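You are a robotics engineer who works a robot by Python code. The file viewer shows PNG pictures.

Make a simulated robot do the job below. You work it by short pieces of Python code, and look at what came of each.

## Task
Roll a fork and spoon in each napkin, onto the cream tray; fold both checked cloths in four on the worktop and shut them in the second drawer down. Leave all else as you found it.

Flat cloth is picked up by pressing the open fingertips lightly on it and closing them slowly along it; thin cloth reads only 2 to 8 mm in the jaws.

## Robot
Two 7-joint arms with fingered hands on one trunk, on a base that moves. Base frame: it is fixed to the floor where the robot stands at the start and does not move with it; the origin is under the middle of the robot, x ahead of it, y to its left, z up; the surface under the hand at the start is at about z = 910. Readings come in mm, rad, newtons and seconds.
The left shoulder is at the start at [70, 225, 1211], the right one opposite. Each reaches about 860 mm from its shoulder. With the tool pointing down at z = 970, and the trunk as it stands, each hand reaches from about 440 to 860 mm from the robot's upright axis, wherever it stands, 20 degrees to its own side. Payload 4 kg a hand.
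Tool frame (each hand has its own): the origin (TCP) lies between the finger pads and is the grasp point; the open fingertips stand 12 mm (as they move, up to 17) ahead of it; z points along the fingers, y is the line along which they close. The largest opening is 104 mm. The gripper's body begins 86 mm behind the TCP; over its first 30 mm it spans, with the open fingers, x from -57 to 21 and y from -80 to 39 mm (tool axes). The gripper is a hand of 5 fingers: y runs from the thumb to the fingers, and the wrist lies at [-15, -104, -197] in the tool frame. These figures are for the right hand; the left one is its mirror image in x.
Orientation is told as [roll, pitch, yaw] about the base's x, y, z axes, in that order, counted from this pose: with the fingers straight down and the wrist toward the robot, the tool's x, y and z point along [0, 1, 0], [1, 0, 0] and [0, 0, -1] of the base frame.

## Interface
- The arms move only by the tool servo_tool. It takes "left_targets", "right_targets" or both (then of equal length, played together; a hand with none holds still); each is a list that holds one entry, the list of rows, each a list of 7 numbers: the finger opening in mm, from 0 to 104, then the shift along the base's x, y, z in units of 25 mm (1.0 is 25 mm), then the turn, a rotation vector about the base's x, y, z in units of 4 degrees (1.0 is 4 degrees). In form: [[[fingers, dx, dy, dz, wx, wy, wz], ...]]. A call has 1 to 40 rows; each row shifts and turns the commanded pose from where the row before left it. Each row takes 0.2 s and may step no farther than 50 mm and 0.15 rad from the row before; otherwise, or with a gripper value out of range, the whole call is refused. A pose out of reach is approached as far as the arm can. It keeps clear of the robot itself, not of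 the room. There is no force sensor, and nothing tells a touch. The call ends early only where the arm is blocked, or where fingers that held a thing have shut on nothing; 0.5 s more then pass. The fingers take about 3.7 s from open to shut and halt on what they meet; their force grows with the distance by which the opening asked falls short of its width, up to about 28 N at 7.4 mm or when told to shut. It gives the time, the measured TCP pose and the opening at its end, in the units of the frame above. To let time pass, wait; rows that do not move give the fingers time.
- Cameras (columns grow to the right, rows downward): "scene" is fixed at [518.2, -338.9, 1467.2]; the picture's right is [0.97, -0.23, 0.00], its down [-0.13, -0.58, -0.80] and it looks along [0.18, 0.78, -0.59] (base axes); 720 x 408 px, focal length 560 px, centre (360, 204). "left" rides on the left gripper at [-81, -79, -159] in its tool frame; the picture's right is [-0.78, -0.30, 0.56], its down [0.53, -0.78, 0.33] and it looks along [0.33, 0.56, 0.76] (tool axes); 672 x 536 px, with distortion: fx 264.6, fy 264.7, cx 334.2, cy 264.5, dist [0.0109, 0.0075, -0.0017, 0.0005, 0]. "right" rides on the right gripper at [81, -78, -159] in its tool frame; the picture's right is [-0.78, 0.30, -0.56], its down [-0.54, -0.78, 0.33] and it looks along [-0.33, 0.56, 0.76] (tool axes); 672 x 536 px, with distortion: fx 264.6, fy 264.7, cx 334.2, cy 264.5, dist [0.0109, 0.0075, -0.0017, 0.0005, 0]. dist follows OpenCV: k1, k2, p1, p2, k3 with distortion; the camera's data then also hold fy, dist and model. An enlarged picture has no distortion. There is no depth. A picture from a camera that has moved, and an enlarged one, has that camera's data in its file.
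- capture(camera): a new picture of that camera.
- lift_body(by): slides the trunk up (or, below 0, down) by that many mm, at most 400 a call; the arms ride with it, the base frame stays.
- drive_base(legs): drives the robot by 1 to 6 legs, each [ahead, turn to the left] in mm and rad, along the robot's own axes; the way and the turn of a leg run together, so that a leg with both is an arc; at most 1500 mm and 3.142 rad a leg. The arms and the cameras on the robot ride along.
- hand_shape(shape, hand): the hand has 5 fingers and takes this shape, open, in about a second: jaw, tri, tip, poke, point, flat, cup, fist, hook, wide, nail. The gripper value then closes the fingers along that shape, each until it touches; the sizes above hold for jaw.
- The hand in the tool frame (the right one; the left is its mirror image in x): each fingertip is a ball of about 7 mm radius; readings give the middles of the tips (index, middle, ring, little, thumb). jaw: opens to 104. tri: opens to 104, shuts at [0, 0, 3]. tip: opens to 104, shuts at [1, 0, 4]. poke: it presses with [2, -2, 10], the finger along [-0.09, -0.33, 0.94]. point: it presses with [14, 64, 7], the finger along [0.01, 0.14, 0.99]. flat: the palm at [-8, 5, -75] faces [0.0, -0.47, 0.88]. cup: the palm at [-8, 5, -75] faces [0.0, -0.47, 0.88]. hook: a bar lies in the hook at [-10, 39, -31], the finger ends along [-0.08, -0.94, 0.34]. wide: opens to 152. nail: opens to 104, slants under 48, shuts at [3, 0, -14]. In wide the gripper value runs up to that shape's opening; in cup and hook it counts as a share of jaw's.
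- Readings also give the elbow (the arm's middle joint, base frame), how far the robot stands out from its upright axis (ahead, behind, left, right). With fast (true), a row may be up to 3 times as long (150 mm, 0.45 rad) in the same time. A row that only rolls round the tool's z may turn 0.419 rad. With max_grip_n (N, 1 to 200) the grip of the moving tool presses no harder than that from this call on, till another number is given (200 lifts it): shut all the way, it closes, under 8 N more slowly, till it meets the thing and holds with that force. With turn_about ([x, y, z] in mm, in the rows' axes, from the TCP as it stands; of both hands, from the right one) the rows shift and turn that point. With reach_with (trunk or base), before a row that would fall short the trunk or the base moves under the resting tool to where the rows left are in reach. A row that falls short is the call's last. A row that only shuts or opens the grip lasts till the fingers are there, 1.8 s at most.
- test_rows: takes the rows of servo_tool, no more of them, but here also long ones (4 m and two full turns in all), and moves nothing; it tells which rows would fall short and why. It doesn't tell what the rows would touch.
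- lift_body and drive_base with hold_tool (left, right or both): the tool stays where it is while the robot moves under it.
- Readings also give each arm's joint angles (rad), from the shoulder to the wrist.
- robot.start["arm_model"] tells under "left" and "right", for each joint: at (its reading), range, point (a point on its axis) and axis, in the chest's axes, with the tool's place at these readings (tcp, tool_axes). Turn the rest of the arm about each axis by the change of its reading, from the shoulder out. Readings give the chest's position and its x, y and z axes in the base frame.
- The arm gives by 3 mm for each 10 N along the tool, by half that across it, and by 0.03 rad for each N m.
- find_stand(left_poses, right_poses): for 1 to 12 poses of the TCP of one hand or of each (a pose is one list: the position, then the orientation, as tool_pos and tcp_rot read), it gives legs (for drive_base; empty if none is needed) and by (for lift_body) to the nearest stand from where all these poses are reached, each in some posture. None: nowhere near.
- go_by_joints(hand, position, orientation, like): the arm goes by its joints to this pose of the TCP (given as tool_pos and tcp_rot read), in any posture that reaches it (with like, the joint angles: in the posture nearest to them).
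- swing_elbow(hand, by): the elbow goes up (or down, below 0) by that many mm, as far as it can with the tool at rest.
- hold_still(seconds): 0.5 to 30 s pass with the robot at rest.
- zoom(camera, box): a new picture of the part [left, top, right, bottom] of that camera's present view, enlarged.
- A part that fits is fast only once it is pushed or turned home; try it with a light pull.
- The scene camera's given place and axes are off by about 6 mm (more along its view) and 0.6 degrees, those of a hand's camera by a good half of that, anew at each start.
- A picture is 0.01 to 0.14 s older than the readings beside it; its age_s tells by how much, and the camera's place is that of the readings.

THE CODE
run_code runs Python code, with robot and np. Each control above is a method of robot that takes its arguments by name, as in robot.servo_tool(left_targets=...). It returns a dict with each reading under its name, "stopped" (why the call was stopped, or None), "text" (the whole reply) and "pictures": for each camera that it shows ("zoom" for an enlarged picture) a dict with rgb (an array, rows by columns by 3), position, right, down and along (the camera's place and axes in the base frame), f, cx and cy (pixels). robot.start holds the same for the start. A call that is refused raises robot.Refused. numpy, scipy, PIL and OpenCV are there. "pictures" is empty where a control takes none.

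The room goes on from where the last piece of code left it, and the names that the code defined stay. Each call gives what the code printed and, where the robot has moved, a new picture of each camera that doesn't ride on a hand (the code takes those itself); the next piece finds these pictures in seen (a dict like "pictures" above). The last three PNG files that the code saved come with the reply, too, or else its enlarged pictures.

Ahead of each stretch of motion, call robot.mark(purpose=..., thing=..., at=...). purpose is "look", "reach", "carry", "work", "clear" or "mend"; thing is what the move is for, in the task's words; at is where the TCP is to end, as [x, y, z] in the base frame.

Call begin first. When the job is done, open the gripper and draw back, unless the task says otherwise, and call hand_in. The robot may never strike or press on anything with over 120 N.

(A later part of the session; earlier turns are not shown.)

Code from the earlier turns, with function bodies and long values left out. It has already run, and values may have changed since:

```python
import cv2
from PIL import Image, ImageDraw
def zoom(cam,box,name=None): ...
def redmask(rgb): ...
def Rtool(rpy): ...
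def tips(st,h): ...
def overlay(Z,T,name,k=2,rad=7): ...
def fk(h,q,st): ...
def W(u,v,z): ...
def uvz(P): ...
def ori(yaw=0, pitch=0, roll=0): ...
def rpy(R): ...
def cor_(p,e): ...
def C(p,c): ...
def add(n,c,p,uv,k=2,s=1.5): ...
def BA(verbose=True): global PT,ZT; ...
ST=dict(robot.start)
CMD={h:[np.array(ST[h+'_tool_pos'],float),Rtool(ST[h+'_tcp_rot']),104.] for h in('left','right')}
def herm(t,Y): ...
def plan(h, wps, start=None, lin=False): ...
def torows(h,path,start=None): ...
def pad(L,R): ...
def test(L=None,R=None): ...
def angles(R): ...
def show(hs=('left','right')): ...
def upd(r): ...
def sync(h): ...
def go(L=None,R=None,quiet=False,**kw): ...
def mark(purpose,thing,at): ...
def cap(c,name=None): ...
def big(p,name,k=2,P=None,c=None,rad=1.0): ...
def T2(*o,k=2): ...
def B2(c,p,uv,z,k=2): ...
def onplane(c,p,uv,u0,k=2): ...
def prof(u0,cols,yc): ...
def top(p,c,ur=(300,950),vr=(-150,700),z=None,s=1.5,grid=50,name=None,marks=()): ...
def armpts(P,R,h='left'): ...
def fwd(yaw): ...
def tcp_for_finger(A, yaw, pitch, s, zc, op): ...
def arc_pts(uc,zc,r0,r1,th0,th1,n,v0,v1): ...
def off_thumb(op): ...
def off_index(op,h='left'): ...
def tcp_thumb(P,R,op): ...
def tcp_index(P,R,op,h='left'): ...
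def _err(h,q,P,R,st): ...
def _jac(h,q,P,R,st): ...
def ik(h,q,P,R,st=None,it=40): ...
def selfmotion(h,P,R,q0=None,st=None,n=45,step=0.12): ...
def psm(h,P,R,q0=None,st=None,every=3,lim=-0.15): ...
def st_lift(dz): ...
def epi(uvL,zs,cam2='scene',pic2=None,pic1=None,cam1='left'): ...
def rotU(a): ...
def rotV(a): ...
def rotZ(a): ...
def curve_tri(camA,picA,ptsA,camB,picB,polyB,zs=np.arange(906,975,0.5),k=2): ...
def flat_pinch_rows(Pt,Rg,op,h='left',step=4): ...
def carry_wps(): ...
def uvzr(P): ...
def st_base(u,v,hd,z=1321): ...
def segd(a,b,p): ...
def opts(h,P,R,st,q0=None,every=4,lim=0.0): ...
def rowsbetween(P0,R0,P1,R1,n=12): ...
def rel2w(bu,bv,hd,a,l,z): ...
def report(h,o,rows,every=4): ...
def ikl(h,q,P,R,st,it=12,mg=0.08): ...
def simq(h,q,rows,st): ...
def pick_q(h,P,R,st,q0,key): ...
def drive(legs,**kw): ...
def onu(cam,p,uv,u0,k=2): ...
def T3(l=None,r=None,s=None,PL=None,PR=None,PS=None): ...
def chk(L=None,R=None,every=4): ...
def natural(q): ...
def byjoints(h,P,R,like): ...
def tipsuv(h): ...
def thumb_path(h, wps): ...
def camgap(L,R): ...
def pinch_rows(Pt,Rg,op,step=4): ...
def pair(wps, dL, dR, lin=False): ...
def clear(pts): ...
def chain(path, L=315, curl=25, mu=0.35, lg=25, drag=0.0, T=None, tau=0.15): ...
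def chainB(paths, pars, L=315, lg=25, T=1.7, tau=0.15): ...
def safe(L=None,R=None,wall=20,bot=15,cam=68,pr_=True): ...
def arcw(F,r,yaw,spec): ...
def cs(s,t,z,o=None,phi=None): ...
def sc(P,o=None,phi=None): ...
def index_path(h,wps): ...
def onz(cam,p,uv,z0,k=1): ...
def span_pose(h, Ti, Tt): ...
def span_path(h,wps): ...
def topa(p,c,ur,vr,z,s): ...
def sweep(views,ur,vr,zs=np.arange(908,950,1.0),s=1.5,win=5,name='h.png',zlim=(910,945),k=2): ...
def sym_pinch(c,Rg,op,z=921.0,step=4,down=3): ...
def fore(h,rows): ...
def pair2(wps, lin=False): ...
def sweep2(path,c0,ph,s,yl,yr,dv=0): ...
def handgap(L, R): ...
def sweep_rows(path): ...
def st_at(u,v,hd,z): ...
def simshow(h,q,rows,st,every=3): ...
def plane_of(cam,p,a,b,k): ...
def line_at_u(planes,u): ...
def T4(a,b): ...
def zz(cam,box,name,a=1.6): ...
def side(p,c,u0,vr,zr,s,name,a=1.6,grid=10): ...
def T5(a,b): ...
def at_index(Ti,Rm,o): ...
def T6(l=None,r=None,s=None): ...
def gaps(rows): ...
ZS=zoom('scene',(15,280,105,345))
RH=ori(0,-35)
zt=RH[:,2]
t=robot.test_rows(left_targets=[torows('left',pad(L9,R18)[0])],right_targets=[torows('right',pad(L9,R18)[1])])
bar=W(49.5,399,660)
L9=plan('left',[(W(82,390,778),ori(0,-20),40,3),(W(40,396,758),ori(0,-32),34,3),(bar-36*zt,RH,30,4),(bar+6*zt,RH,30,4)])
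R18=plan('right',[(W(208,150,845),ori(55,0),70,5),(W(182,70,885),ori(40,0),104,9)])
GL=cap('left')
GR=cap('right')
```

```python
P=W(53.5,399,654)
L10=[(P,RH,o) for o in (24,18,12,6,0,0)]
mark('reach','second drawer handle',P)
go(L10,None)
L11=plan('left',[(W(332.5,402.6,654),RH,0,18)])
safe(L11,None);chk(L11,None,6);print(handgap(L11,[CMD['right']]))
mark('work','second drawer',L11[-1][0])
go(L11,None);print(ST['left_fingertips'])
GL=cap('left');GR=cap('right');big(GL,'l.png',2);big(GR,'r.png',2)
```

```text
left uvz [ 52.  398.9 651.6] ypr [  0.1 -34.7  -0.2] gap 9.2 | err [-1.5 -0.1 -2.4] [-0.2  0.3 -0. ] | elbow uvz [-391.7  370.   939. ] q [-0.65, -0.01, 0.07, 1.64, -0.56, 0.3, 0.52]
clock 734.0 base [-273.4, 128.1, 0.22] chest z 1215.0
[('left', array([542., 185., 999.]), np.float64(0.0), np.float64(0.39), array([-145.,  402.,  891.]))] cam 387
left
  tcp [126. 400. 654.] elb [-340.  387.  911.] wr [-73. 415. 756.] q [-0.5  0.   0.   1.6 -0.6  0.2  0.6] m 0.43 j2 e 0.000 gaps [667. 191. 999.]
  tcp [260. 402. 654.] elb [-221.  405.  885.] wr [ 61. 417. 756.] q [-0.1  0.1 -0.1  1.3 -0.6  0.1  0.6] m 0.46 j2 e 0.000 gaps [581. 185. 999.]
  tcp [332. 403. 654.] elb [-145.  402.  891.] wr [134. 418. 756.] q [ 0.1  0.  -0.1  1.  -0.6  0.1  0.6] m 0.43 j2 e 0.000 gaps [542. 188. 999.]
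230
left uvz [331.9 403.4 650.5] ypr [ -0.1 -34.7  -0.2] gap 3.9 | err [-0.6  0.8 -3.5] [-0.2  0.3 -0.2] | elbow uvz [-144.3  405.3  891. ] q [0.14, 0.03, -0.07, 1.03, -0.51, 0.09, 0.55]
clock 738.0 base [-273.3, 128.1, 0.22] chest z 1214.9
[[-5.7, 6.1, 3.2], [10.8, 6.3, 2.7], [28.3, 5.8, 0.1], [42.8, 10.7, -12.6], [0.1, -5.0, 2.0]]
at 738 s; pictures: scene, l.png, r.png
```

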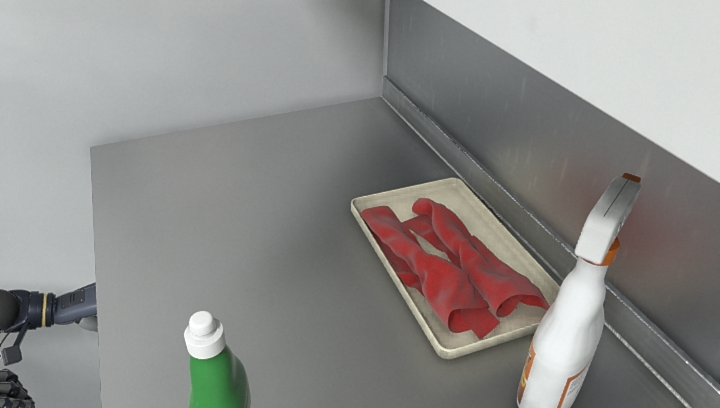

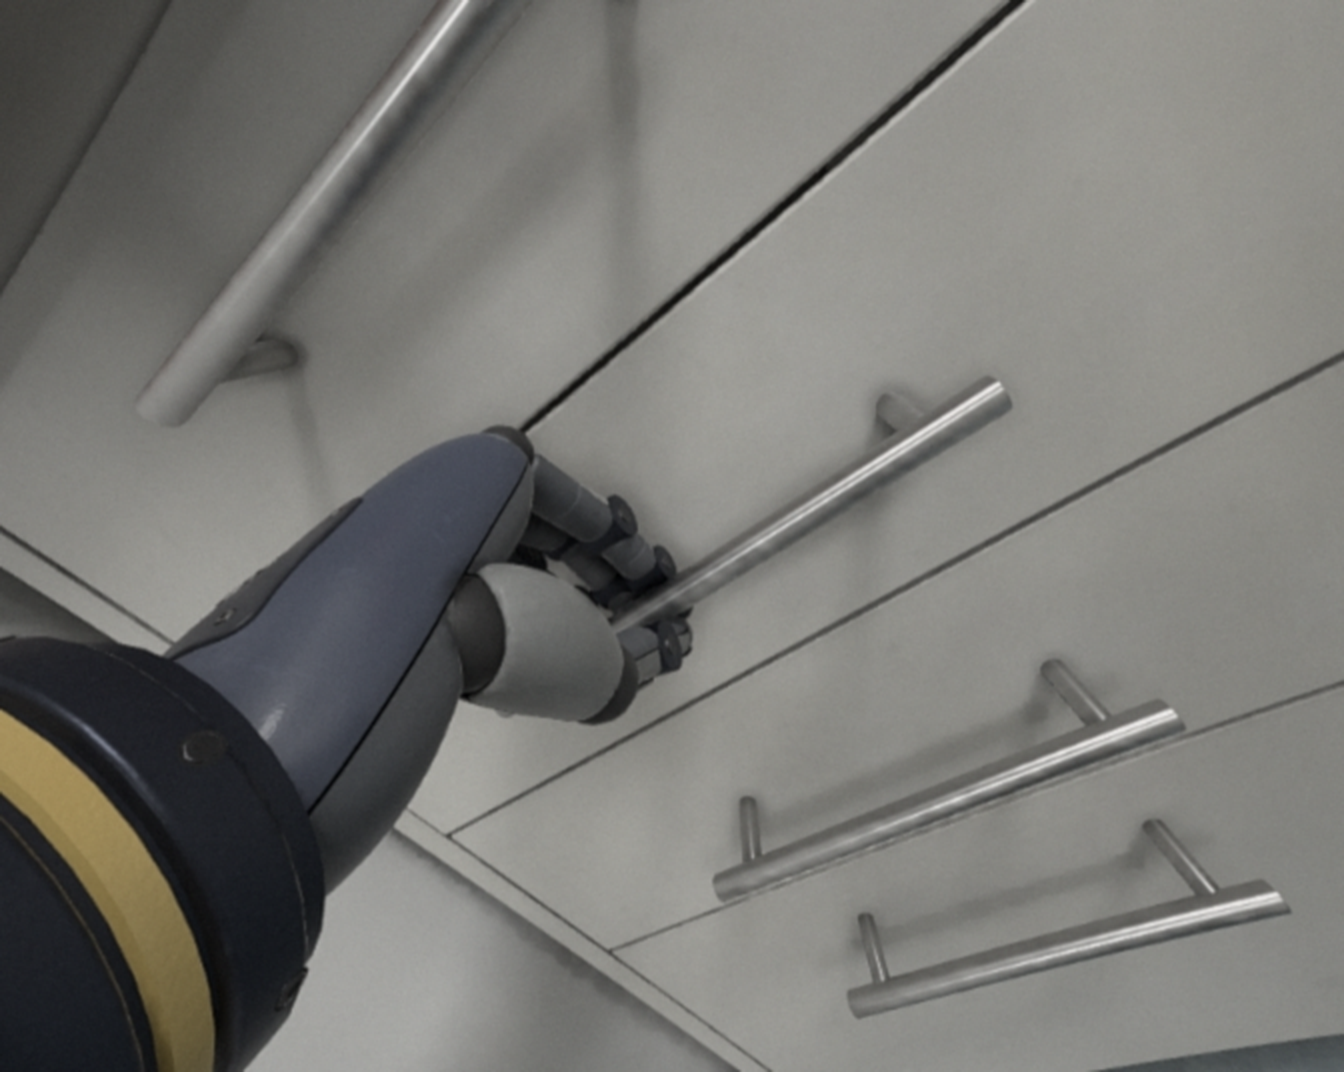

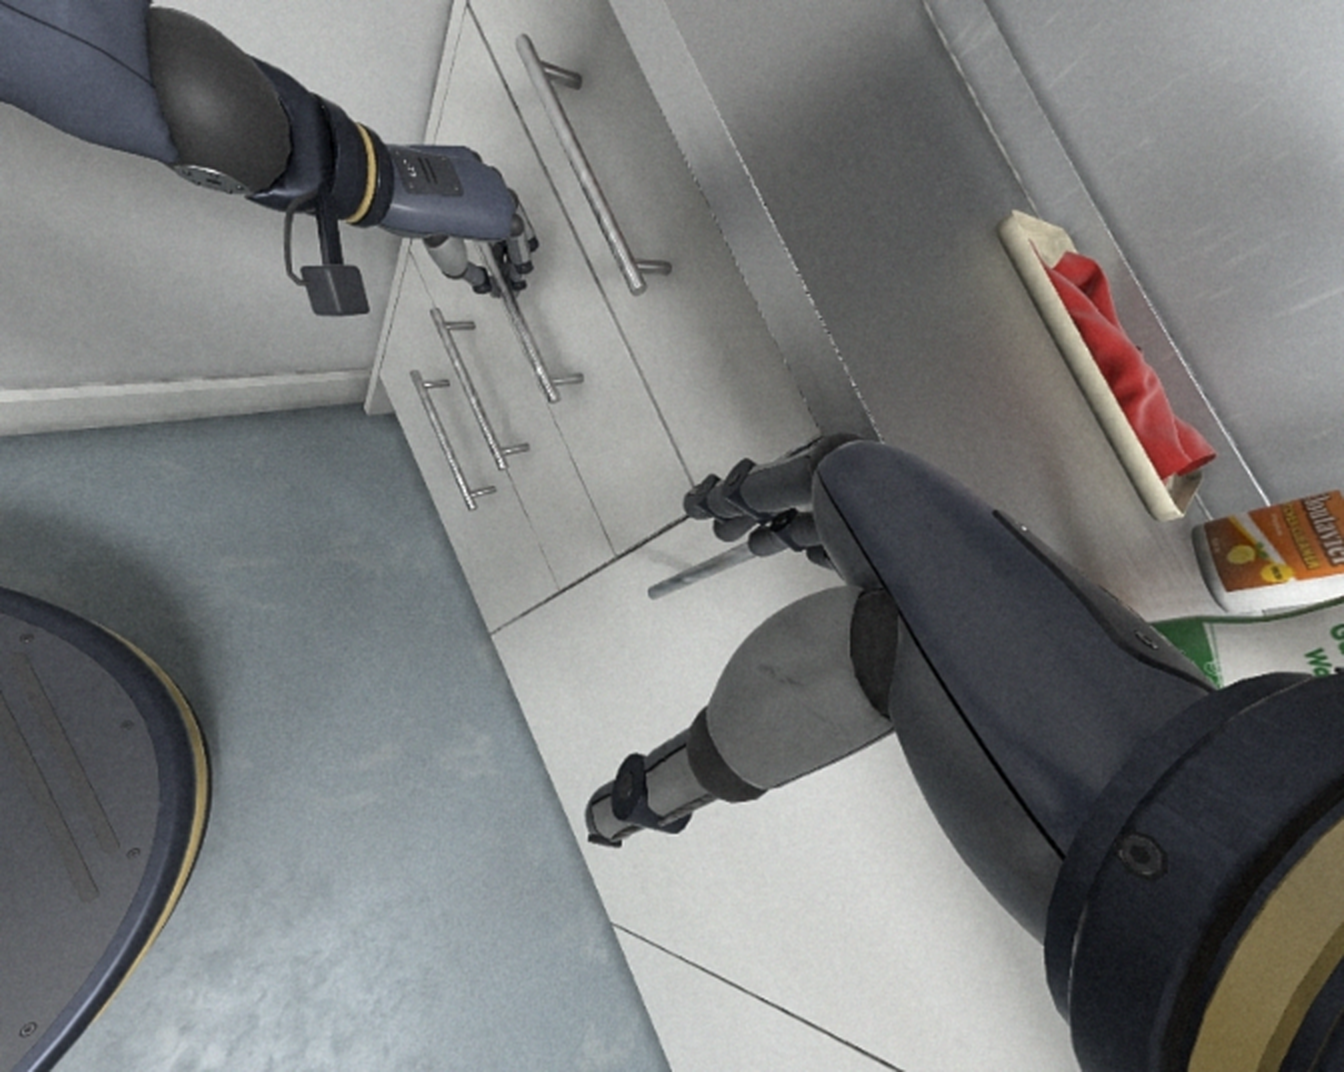

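```python
Z1=zz('right',(255,205,365,315),'r.png',1.2)
Z3=zz('left',(190,370,330,490),'l.png',1.2)
Z4=zz('right',(195,0,295,80),'s.png',1.2)
print(T3(l=(1003,393),r=(554,400)),T3(l=(1175,715),r=(503,468)),T3(l=(1280,897),r=(473,508)),T3(l=(155,412),r=(523,40)))
```

```text
(array([328.1, 277.9, 660.7]), array([0.8, 0.8])) (array([328.6, 277.9, 516.9]), array([0.3, 0.3])) (array([328.9, 277.8, 394.5]), array([0.9, 0.9])) (array([327.5, 478.8, 806.5]), array([0.2, 0.2]))
at 738 s; pictures: r.png, l.png, s.png
```

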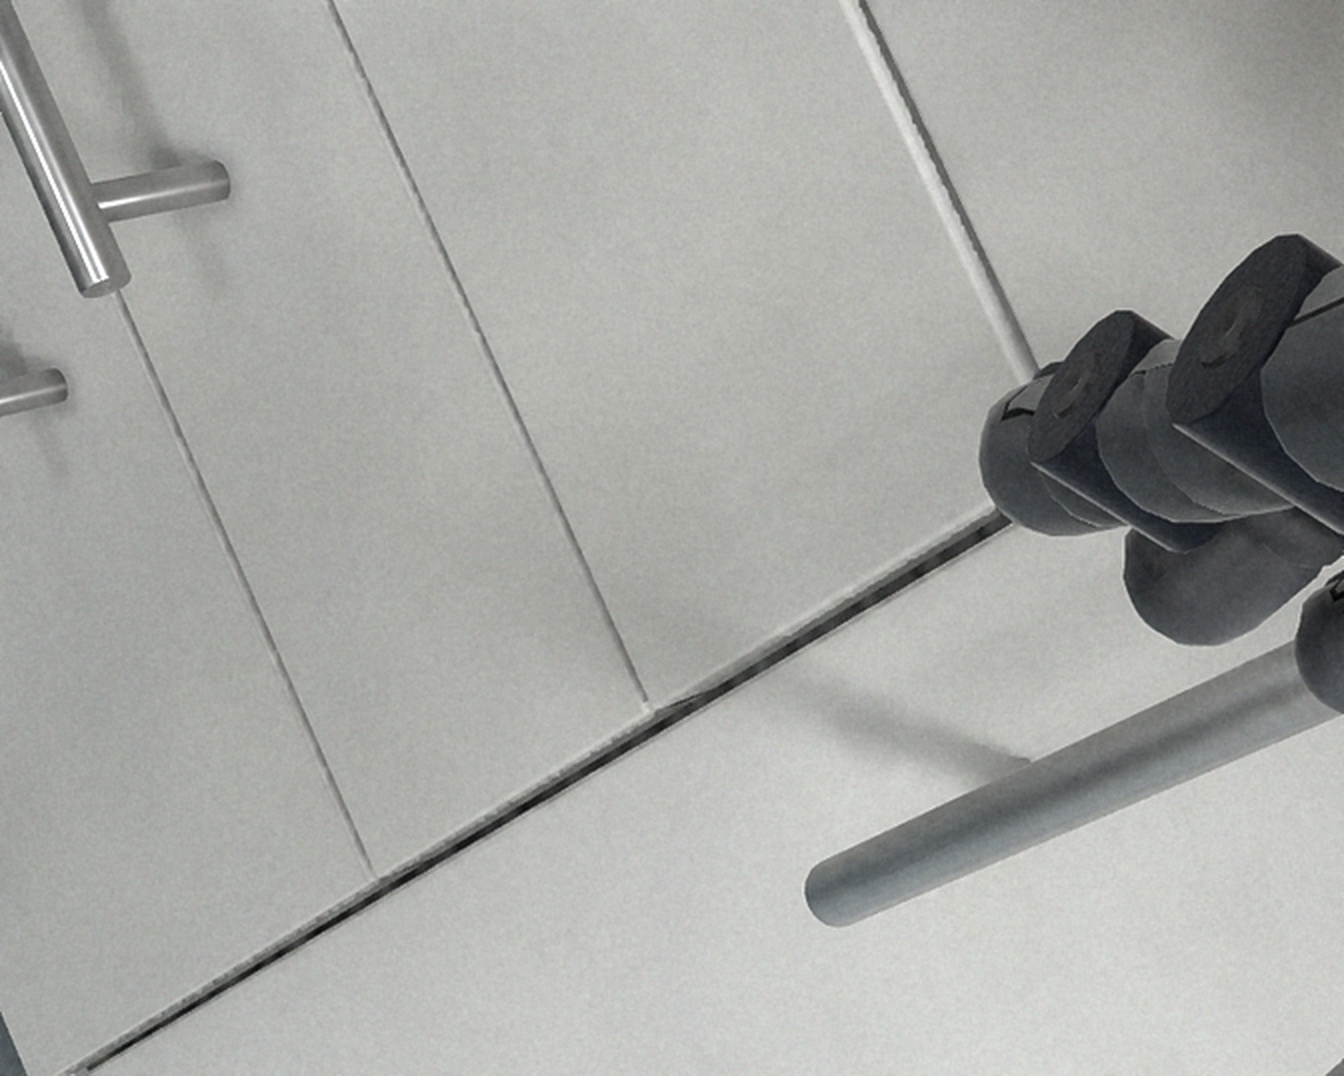

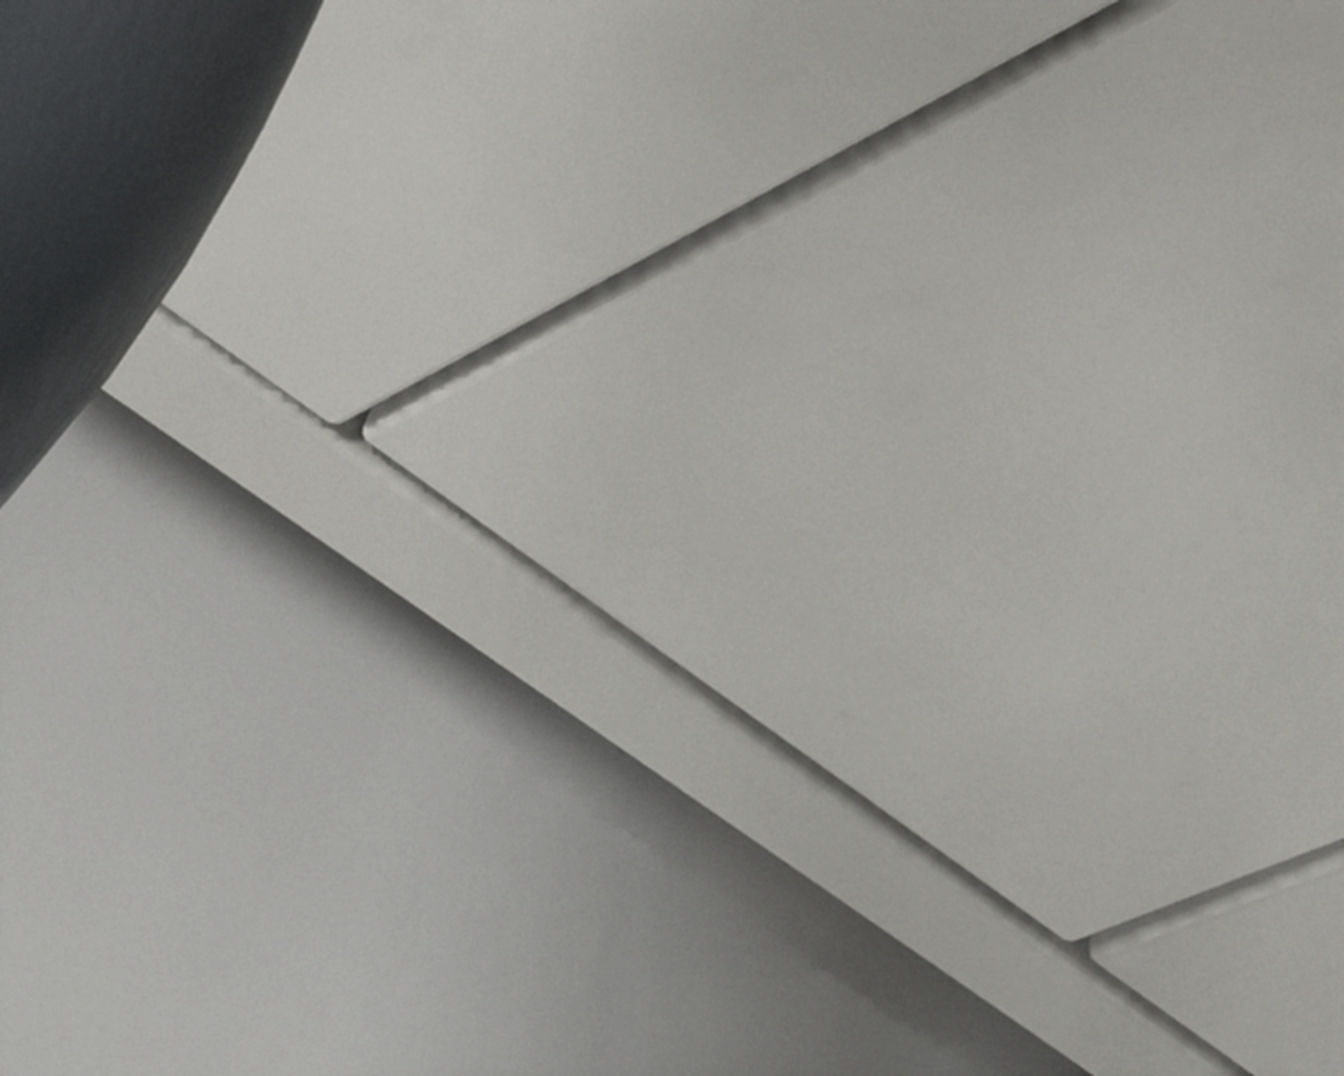

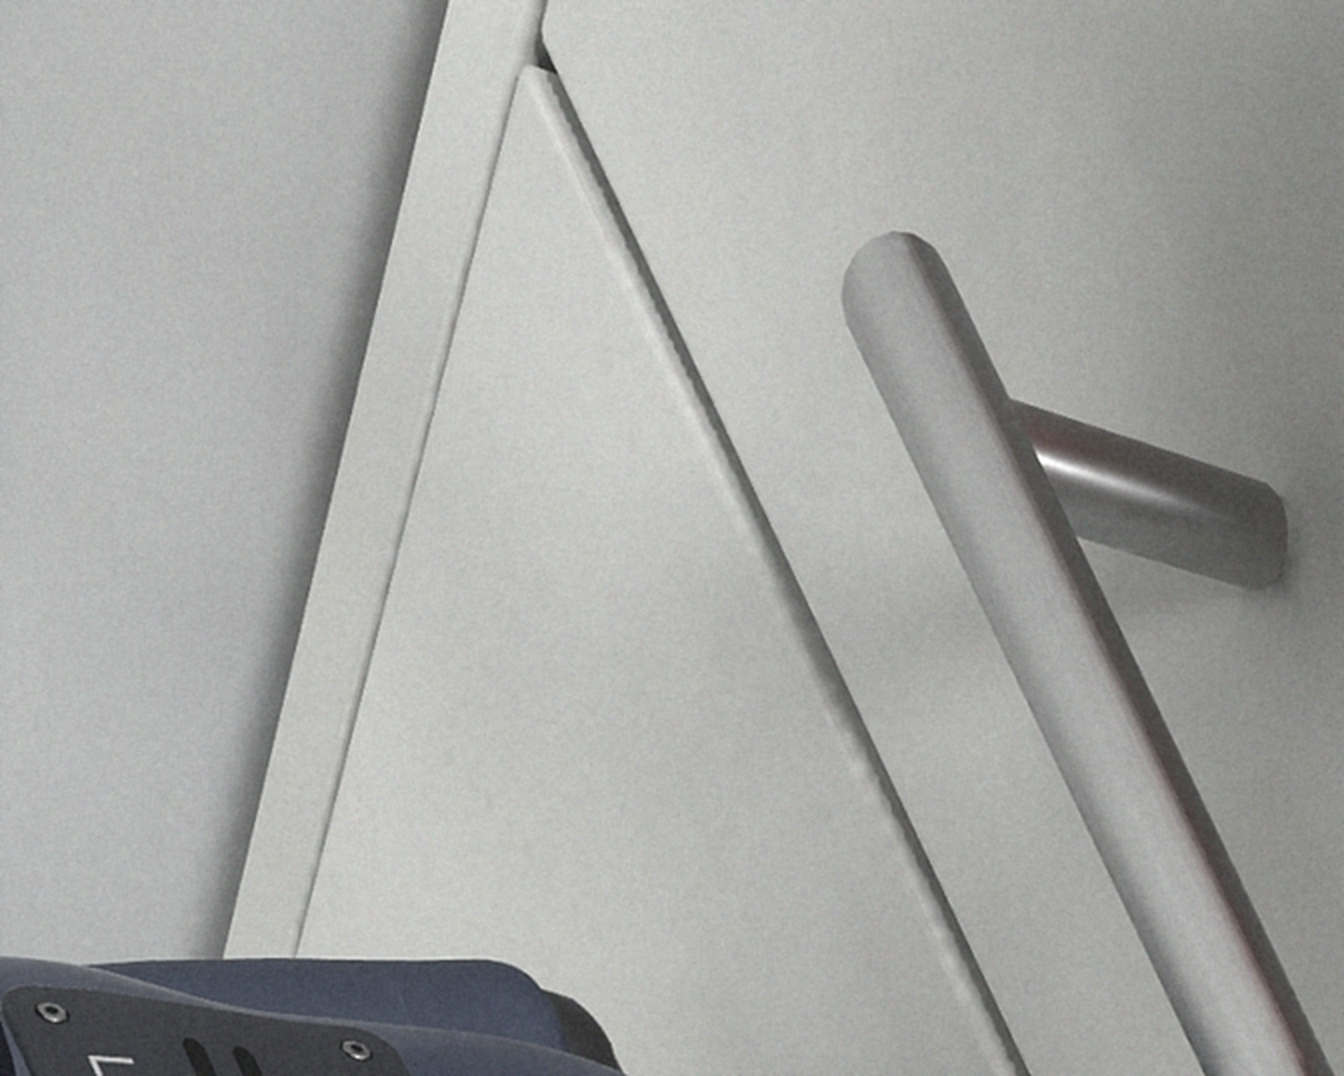

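```python
P=W(332,402.8,653)
L12=[(P,RH,o) for o in (8,14,20,25,30,30)]
_c=CMD['left'];CMD['left']=list(L12[-1])
L12+=plan('left',[(P-40*zt,RH,32,4),(W(240,400,725),ori(0,-32),60,5),(W(170,395,770),ori(0,-22),104,9)])
CMD['left']=_c
safe(L12,None);print(handgap(L12,[CMD['right']]));chk(L12,None,6)
mark('clear','second drawer handle',L12[-1][0])
go(L12,None)
GL=cap('left');GR=cap('right');big(GL,'l.png',2);big(GR,'r.png',2)
ZS=zoom('scene',(335,160,595,375));Image.fromarray(ZS['rgb']).resize((1440,816),Image.LANCZOS).save('s.png')
```

```text
[('left', array([543.,  77., 999.]), np.float64(0.0), np.float64(0.43), array([-294.,  513.,  920.]))] cam 282
216
left
  tcp [332. 403. 653.] elb [-146.  403.  891.] wr [133. 418. 755.] q [ 0.1  0.  -0.1  1.  -0.5  0.1  0.5] m 0.43 j2 e 0.000 gaps [543. 187. 999.]
  tcp [284. 402. 702.] elb [-212.  440.  888.] wr [ 86. 417. 806.] q [-0.1  0.2 -0.2  1.5 -0.4 -0.1  0.6] m 0.57 j2 e 0.000 gaps [554. 150. 999.]
  tcp [208. 398. 745.] elb [-277.  486.  906.] wr [ 23. 413. 869.] q [-0.2  0.3 -0.3  1.9 -0.3 -0.4  0.6] m 0.66 j4 e 0.000 gaps [579. 104. 999.]
  tcp [170. 395. 770.] elb [-294.  513.  920.] wr [ -1. 410. 914.] q [-0.3  0.4 -0.3  2.  -0.2 -0.7  0.6] m 0.46 j4 e 0.000 gaps [588.  77. 999.]
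left uvz [169.4 394.7 768.8] ypr [  0.1 -21.9  -0.2] gap 102.1 | err [-0.6 -0.3 -1.2] [-0.2  0.1  0. ] | elbow uvz [-290.8  522.6  923. ] q [-0.29, 0.46, -0.34, 2.05, -0.23, -0.68, 0.65]
clock 744.2 base [-273.4, 128.1, 0.22] chest z 1215.1
at 744 s; pictures: scene, l.png, r.png, s.png
```

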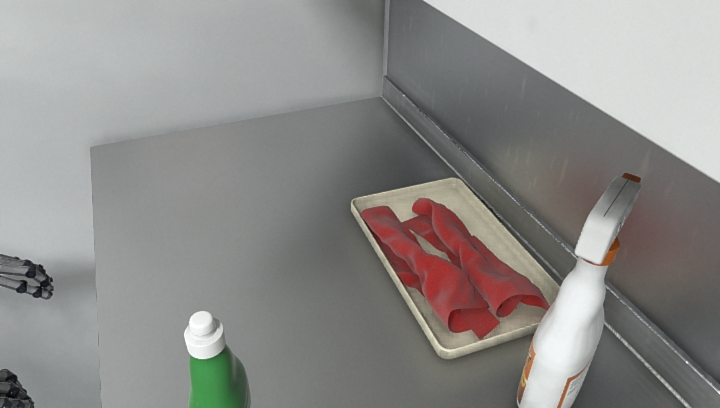

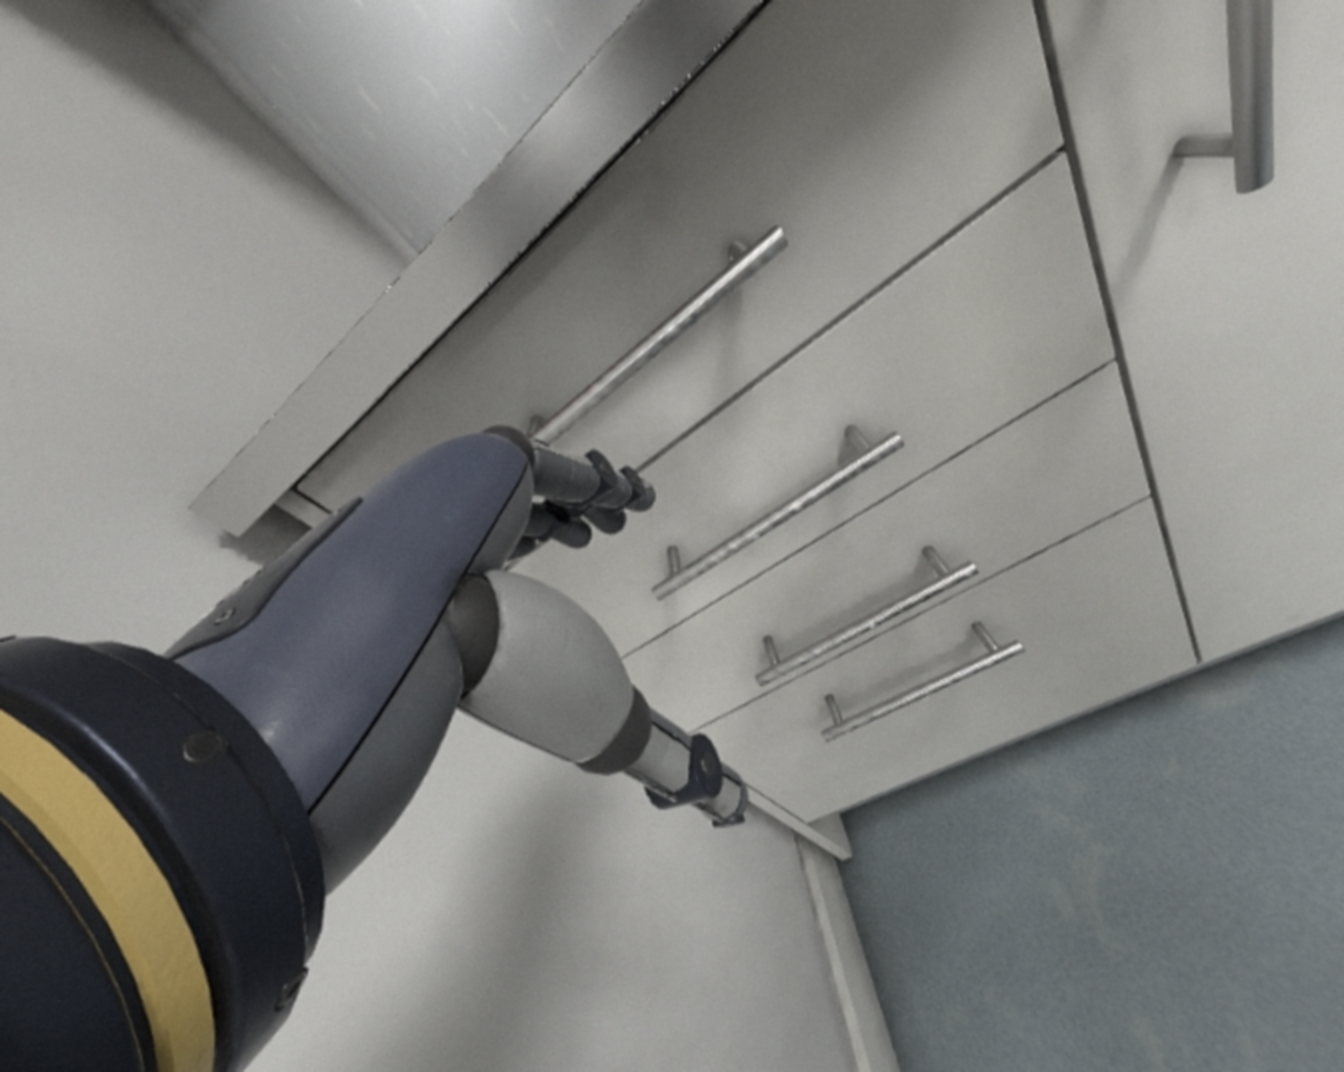

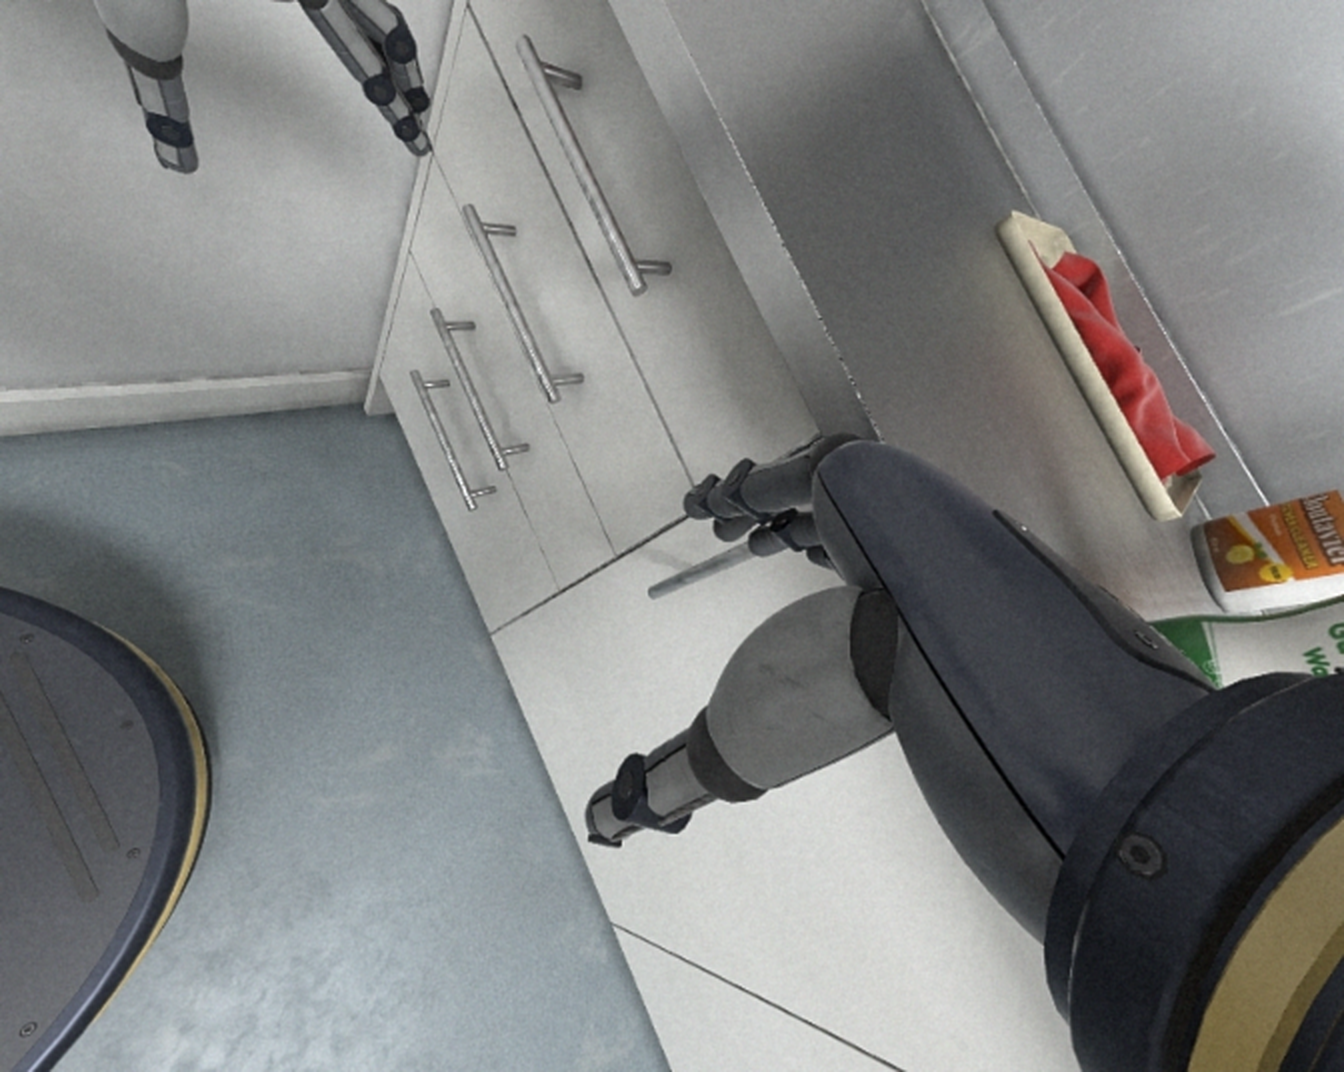

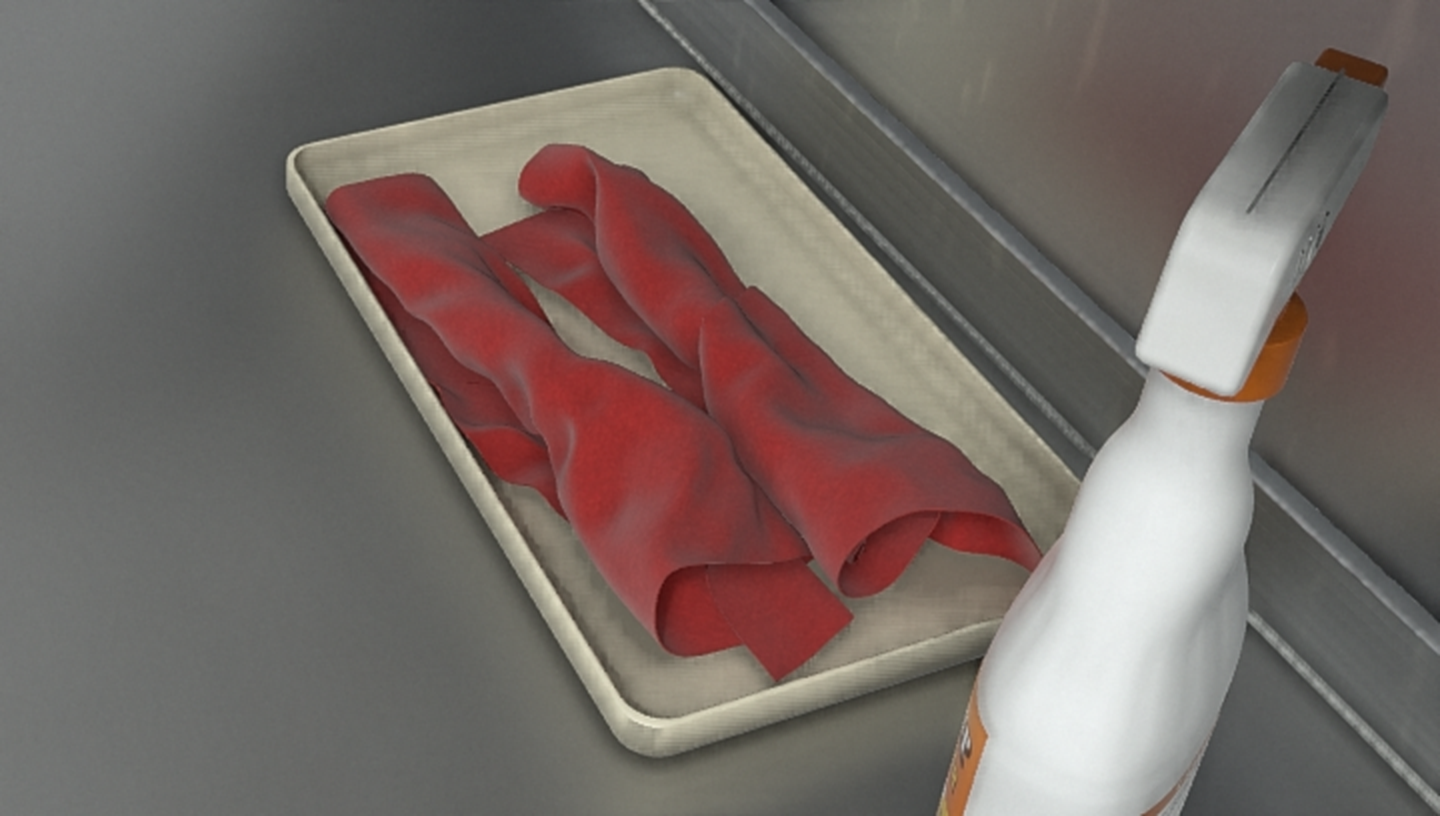

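```python
print(T3(l=(898,438),r=(553,400)),T3(l=(972,569),r=(503,468)),T3(l=(783,236),r=(639,291)))
a=robot.start['pictures']['scene']['rgb'];b=cap('scene')['rgb']
Image.fromarray(np.vstack([a,b])).resize((1080,1224),Image.LANCZOS).save('s.png')
```

```text
(array([327.8, 278.9, 661.1]), array([0.3, 0.3])) (array([332. , 280.5, 510.5]), array([0.2, 0.2])) (array([330.5, 278.4, 804.9]), array([0.4, 0.4]))
at 744 s; pictures: s.png
```

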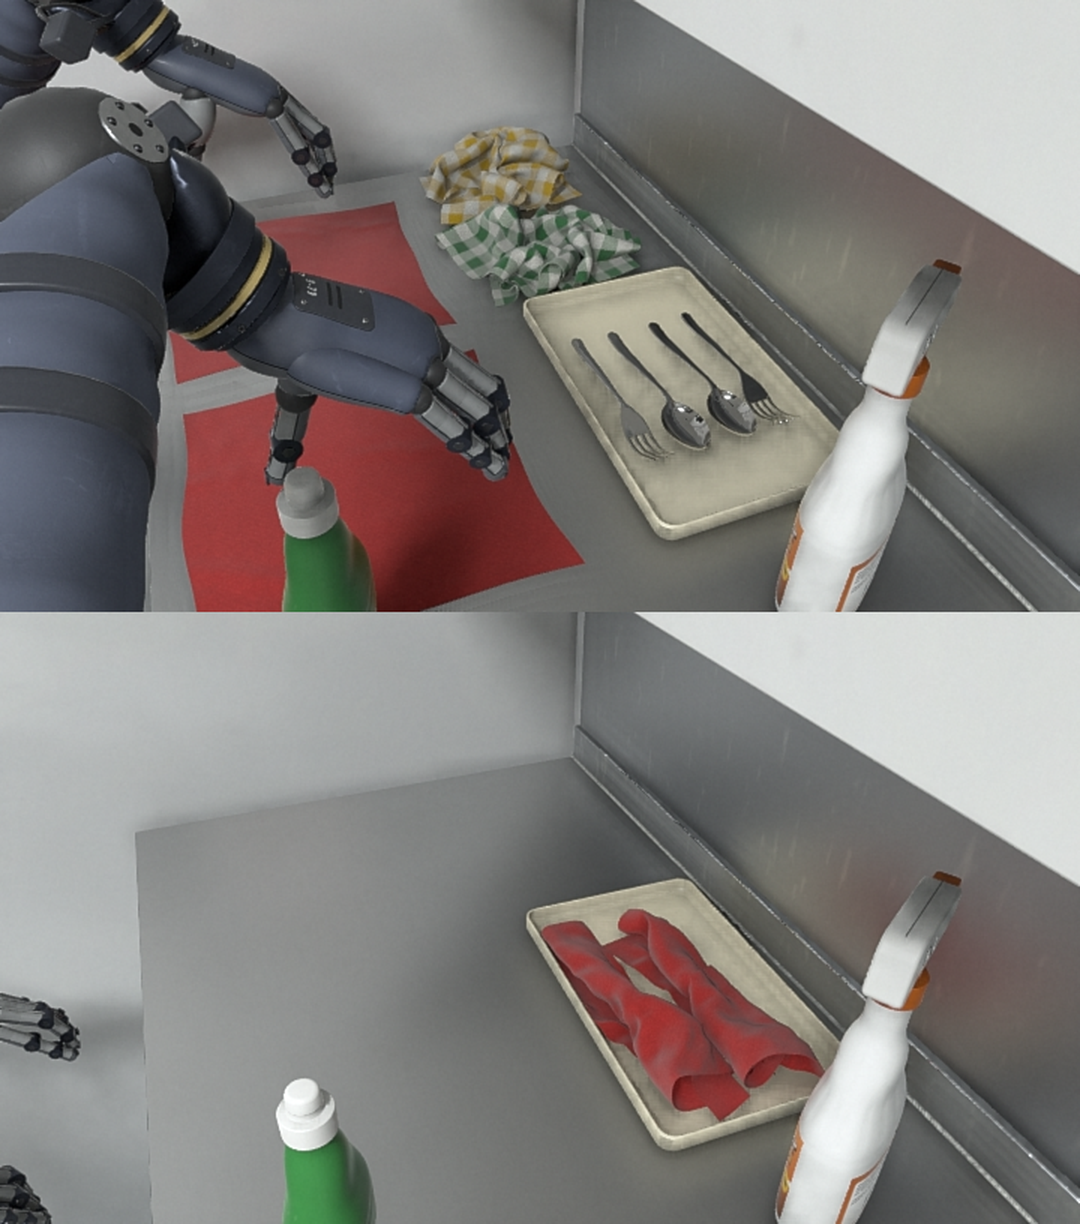

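Request:
hand_in()

```text
Handed in.
```

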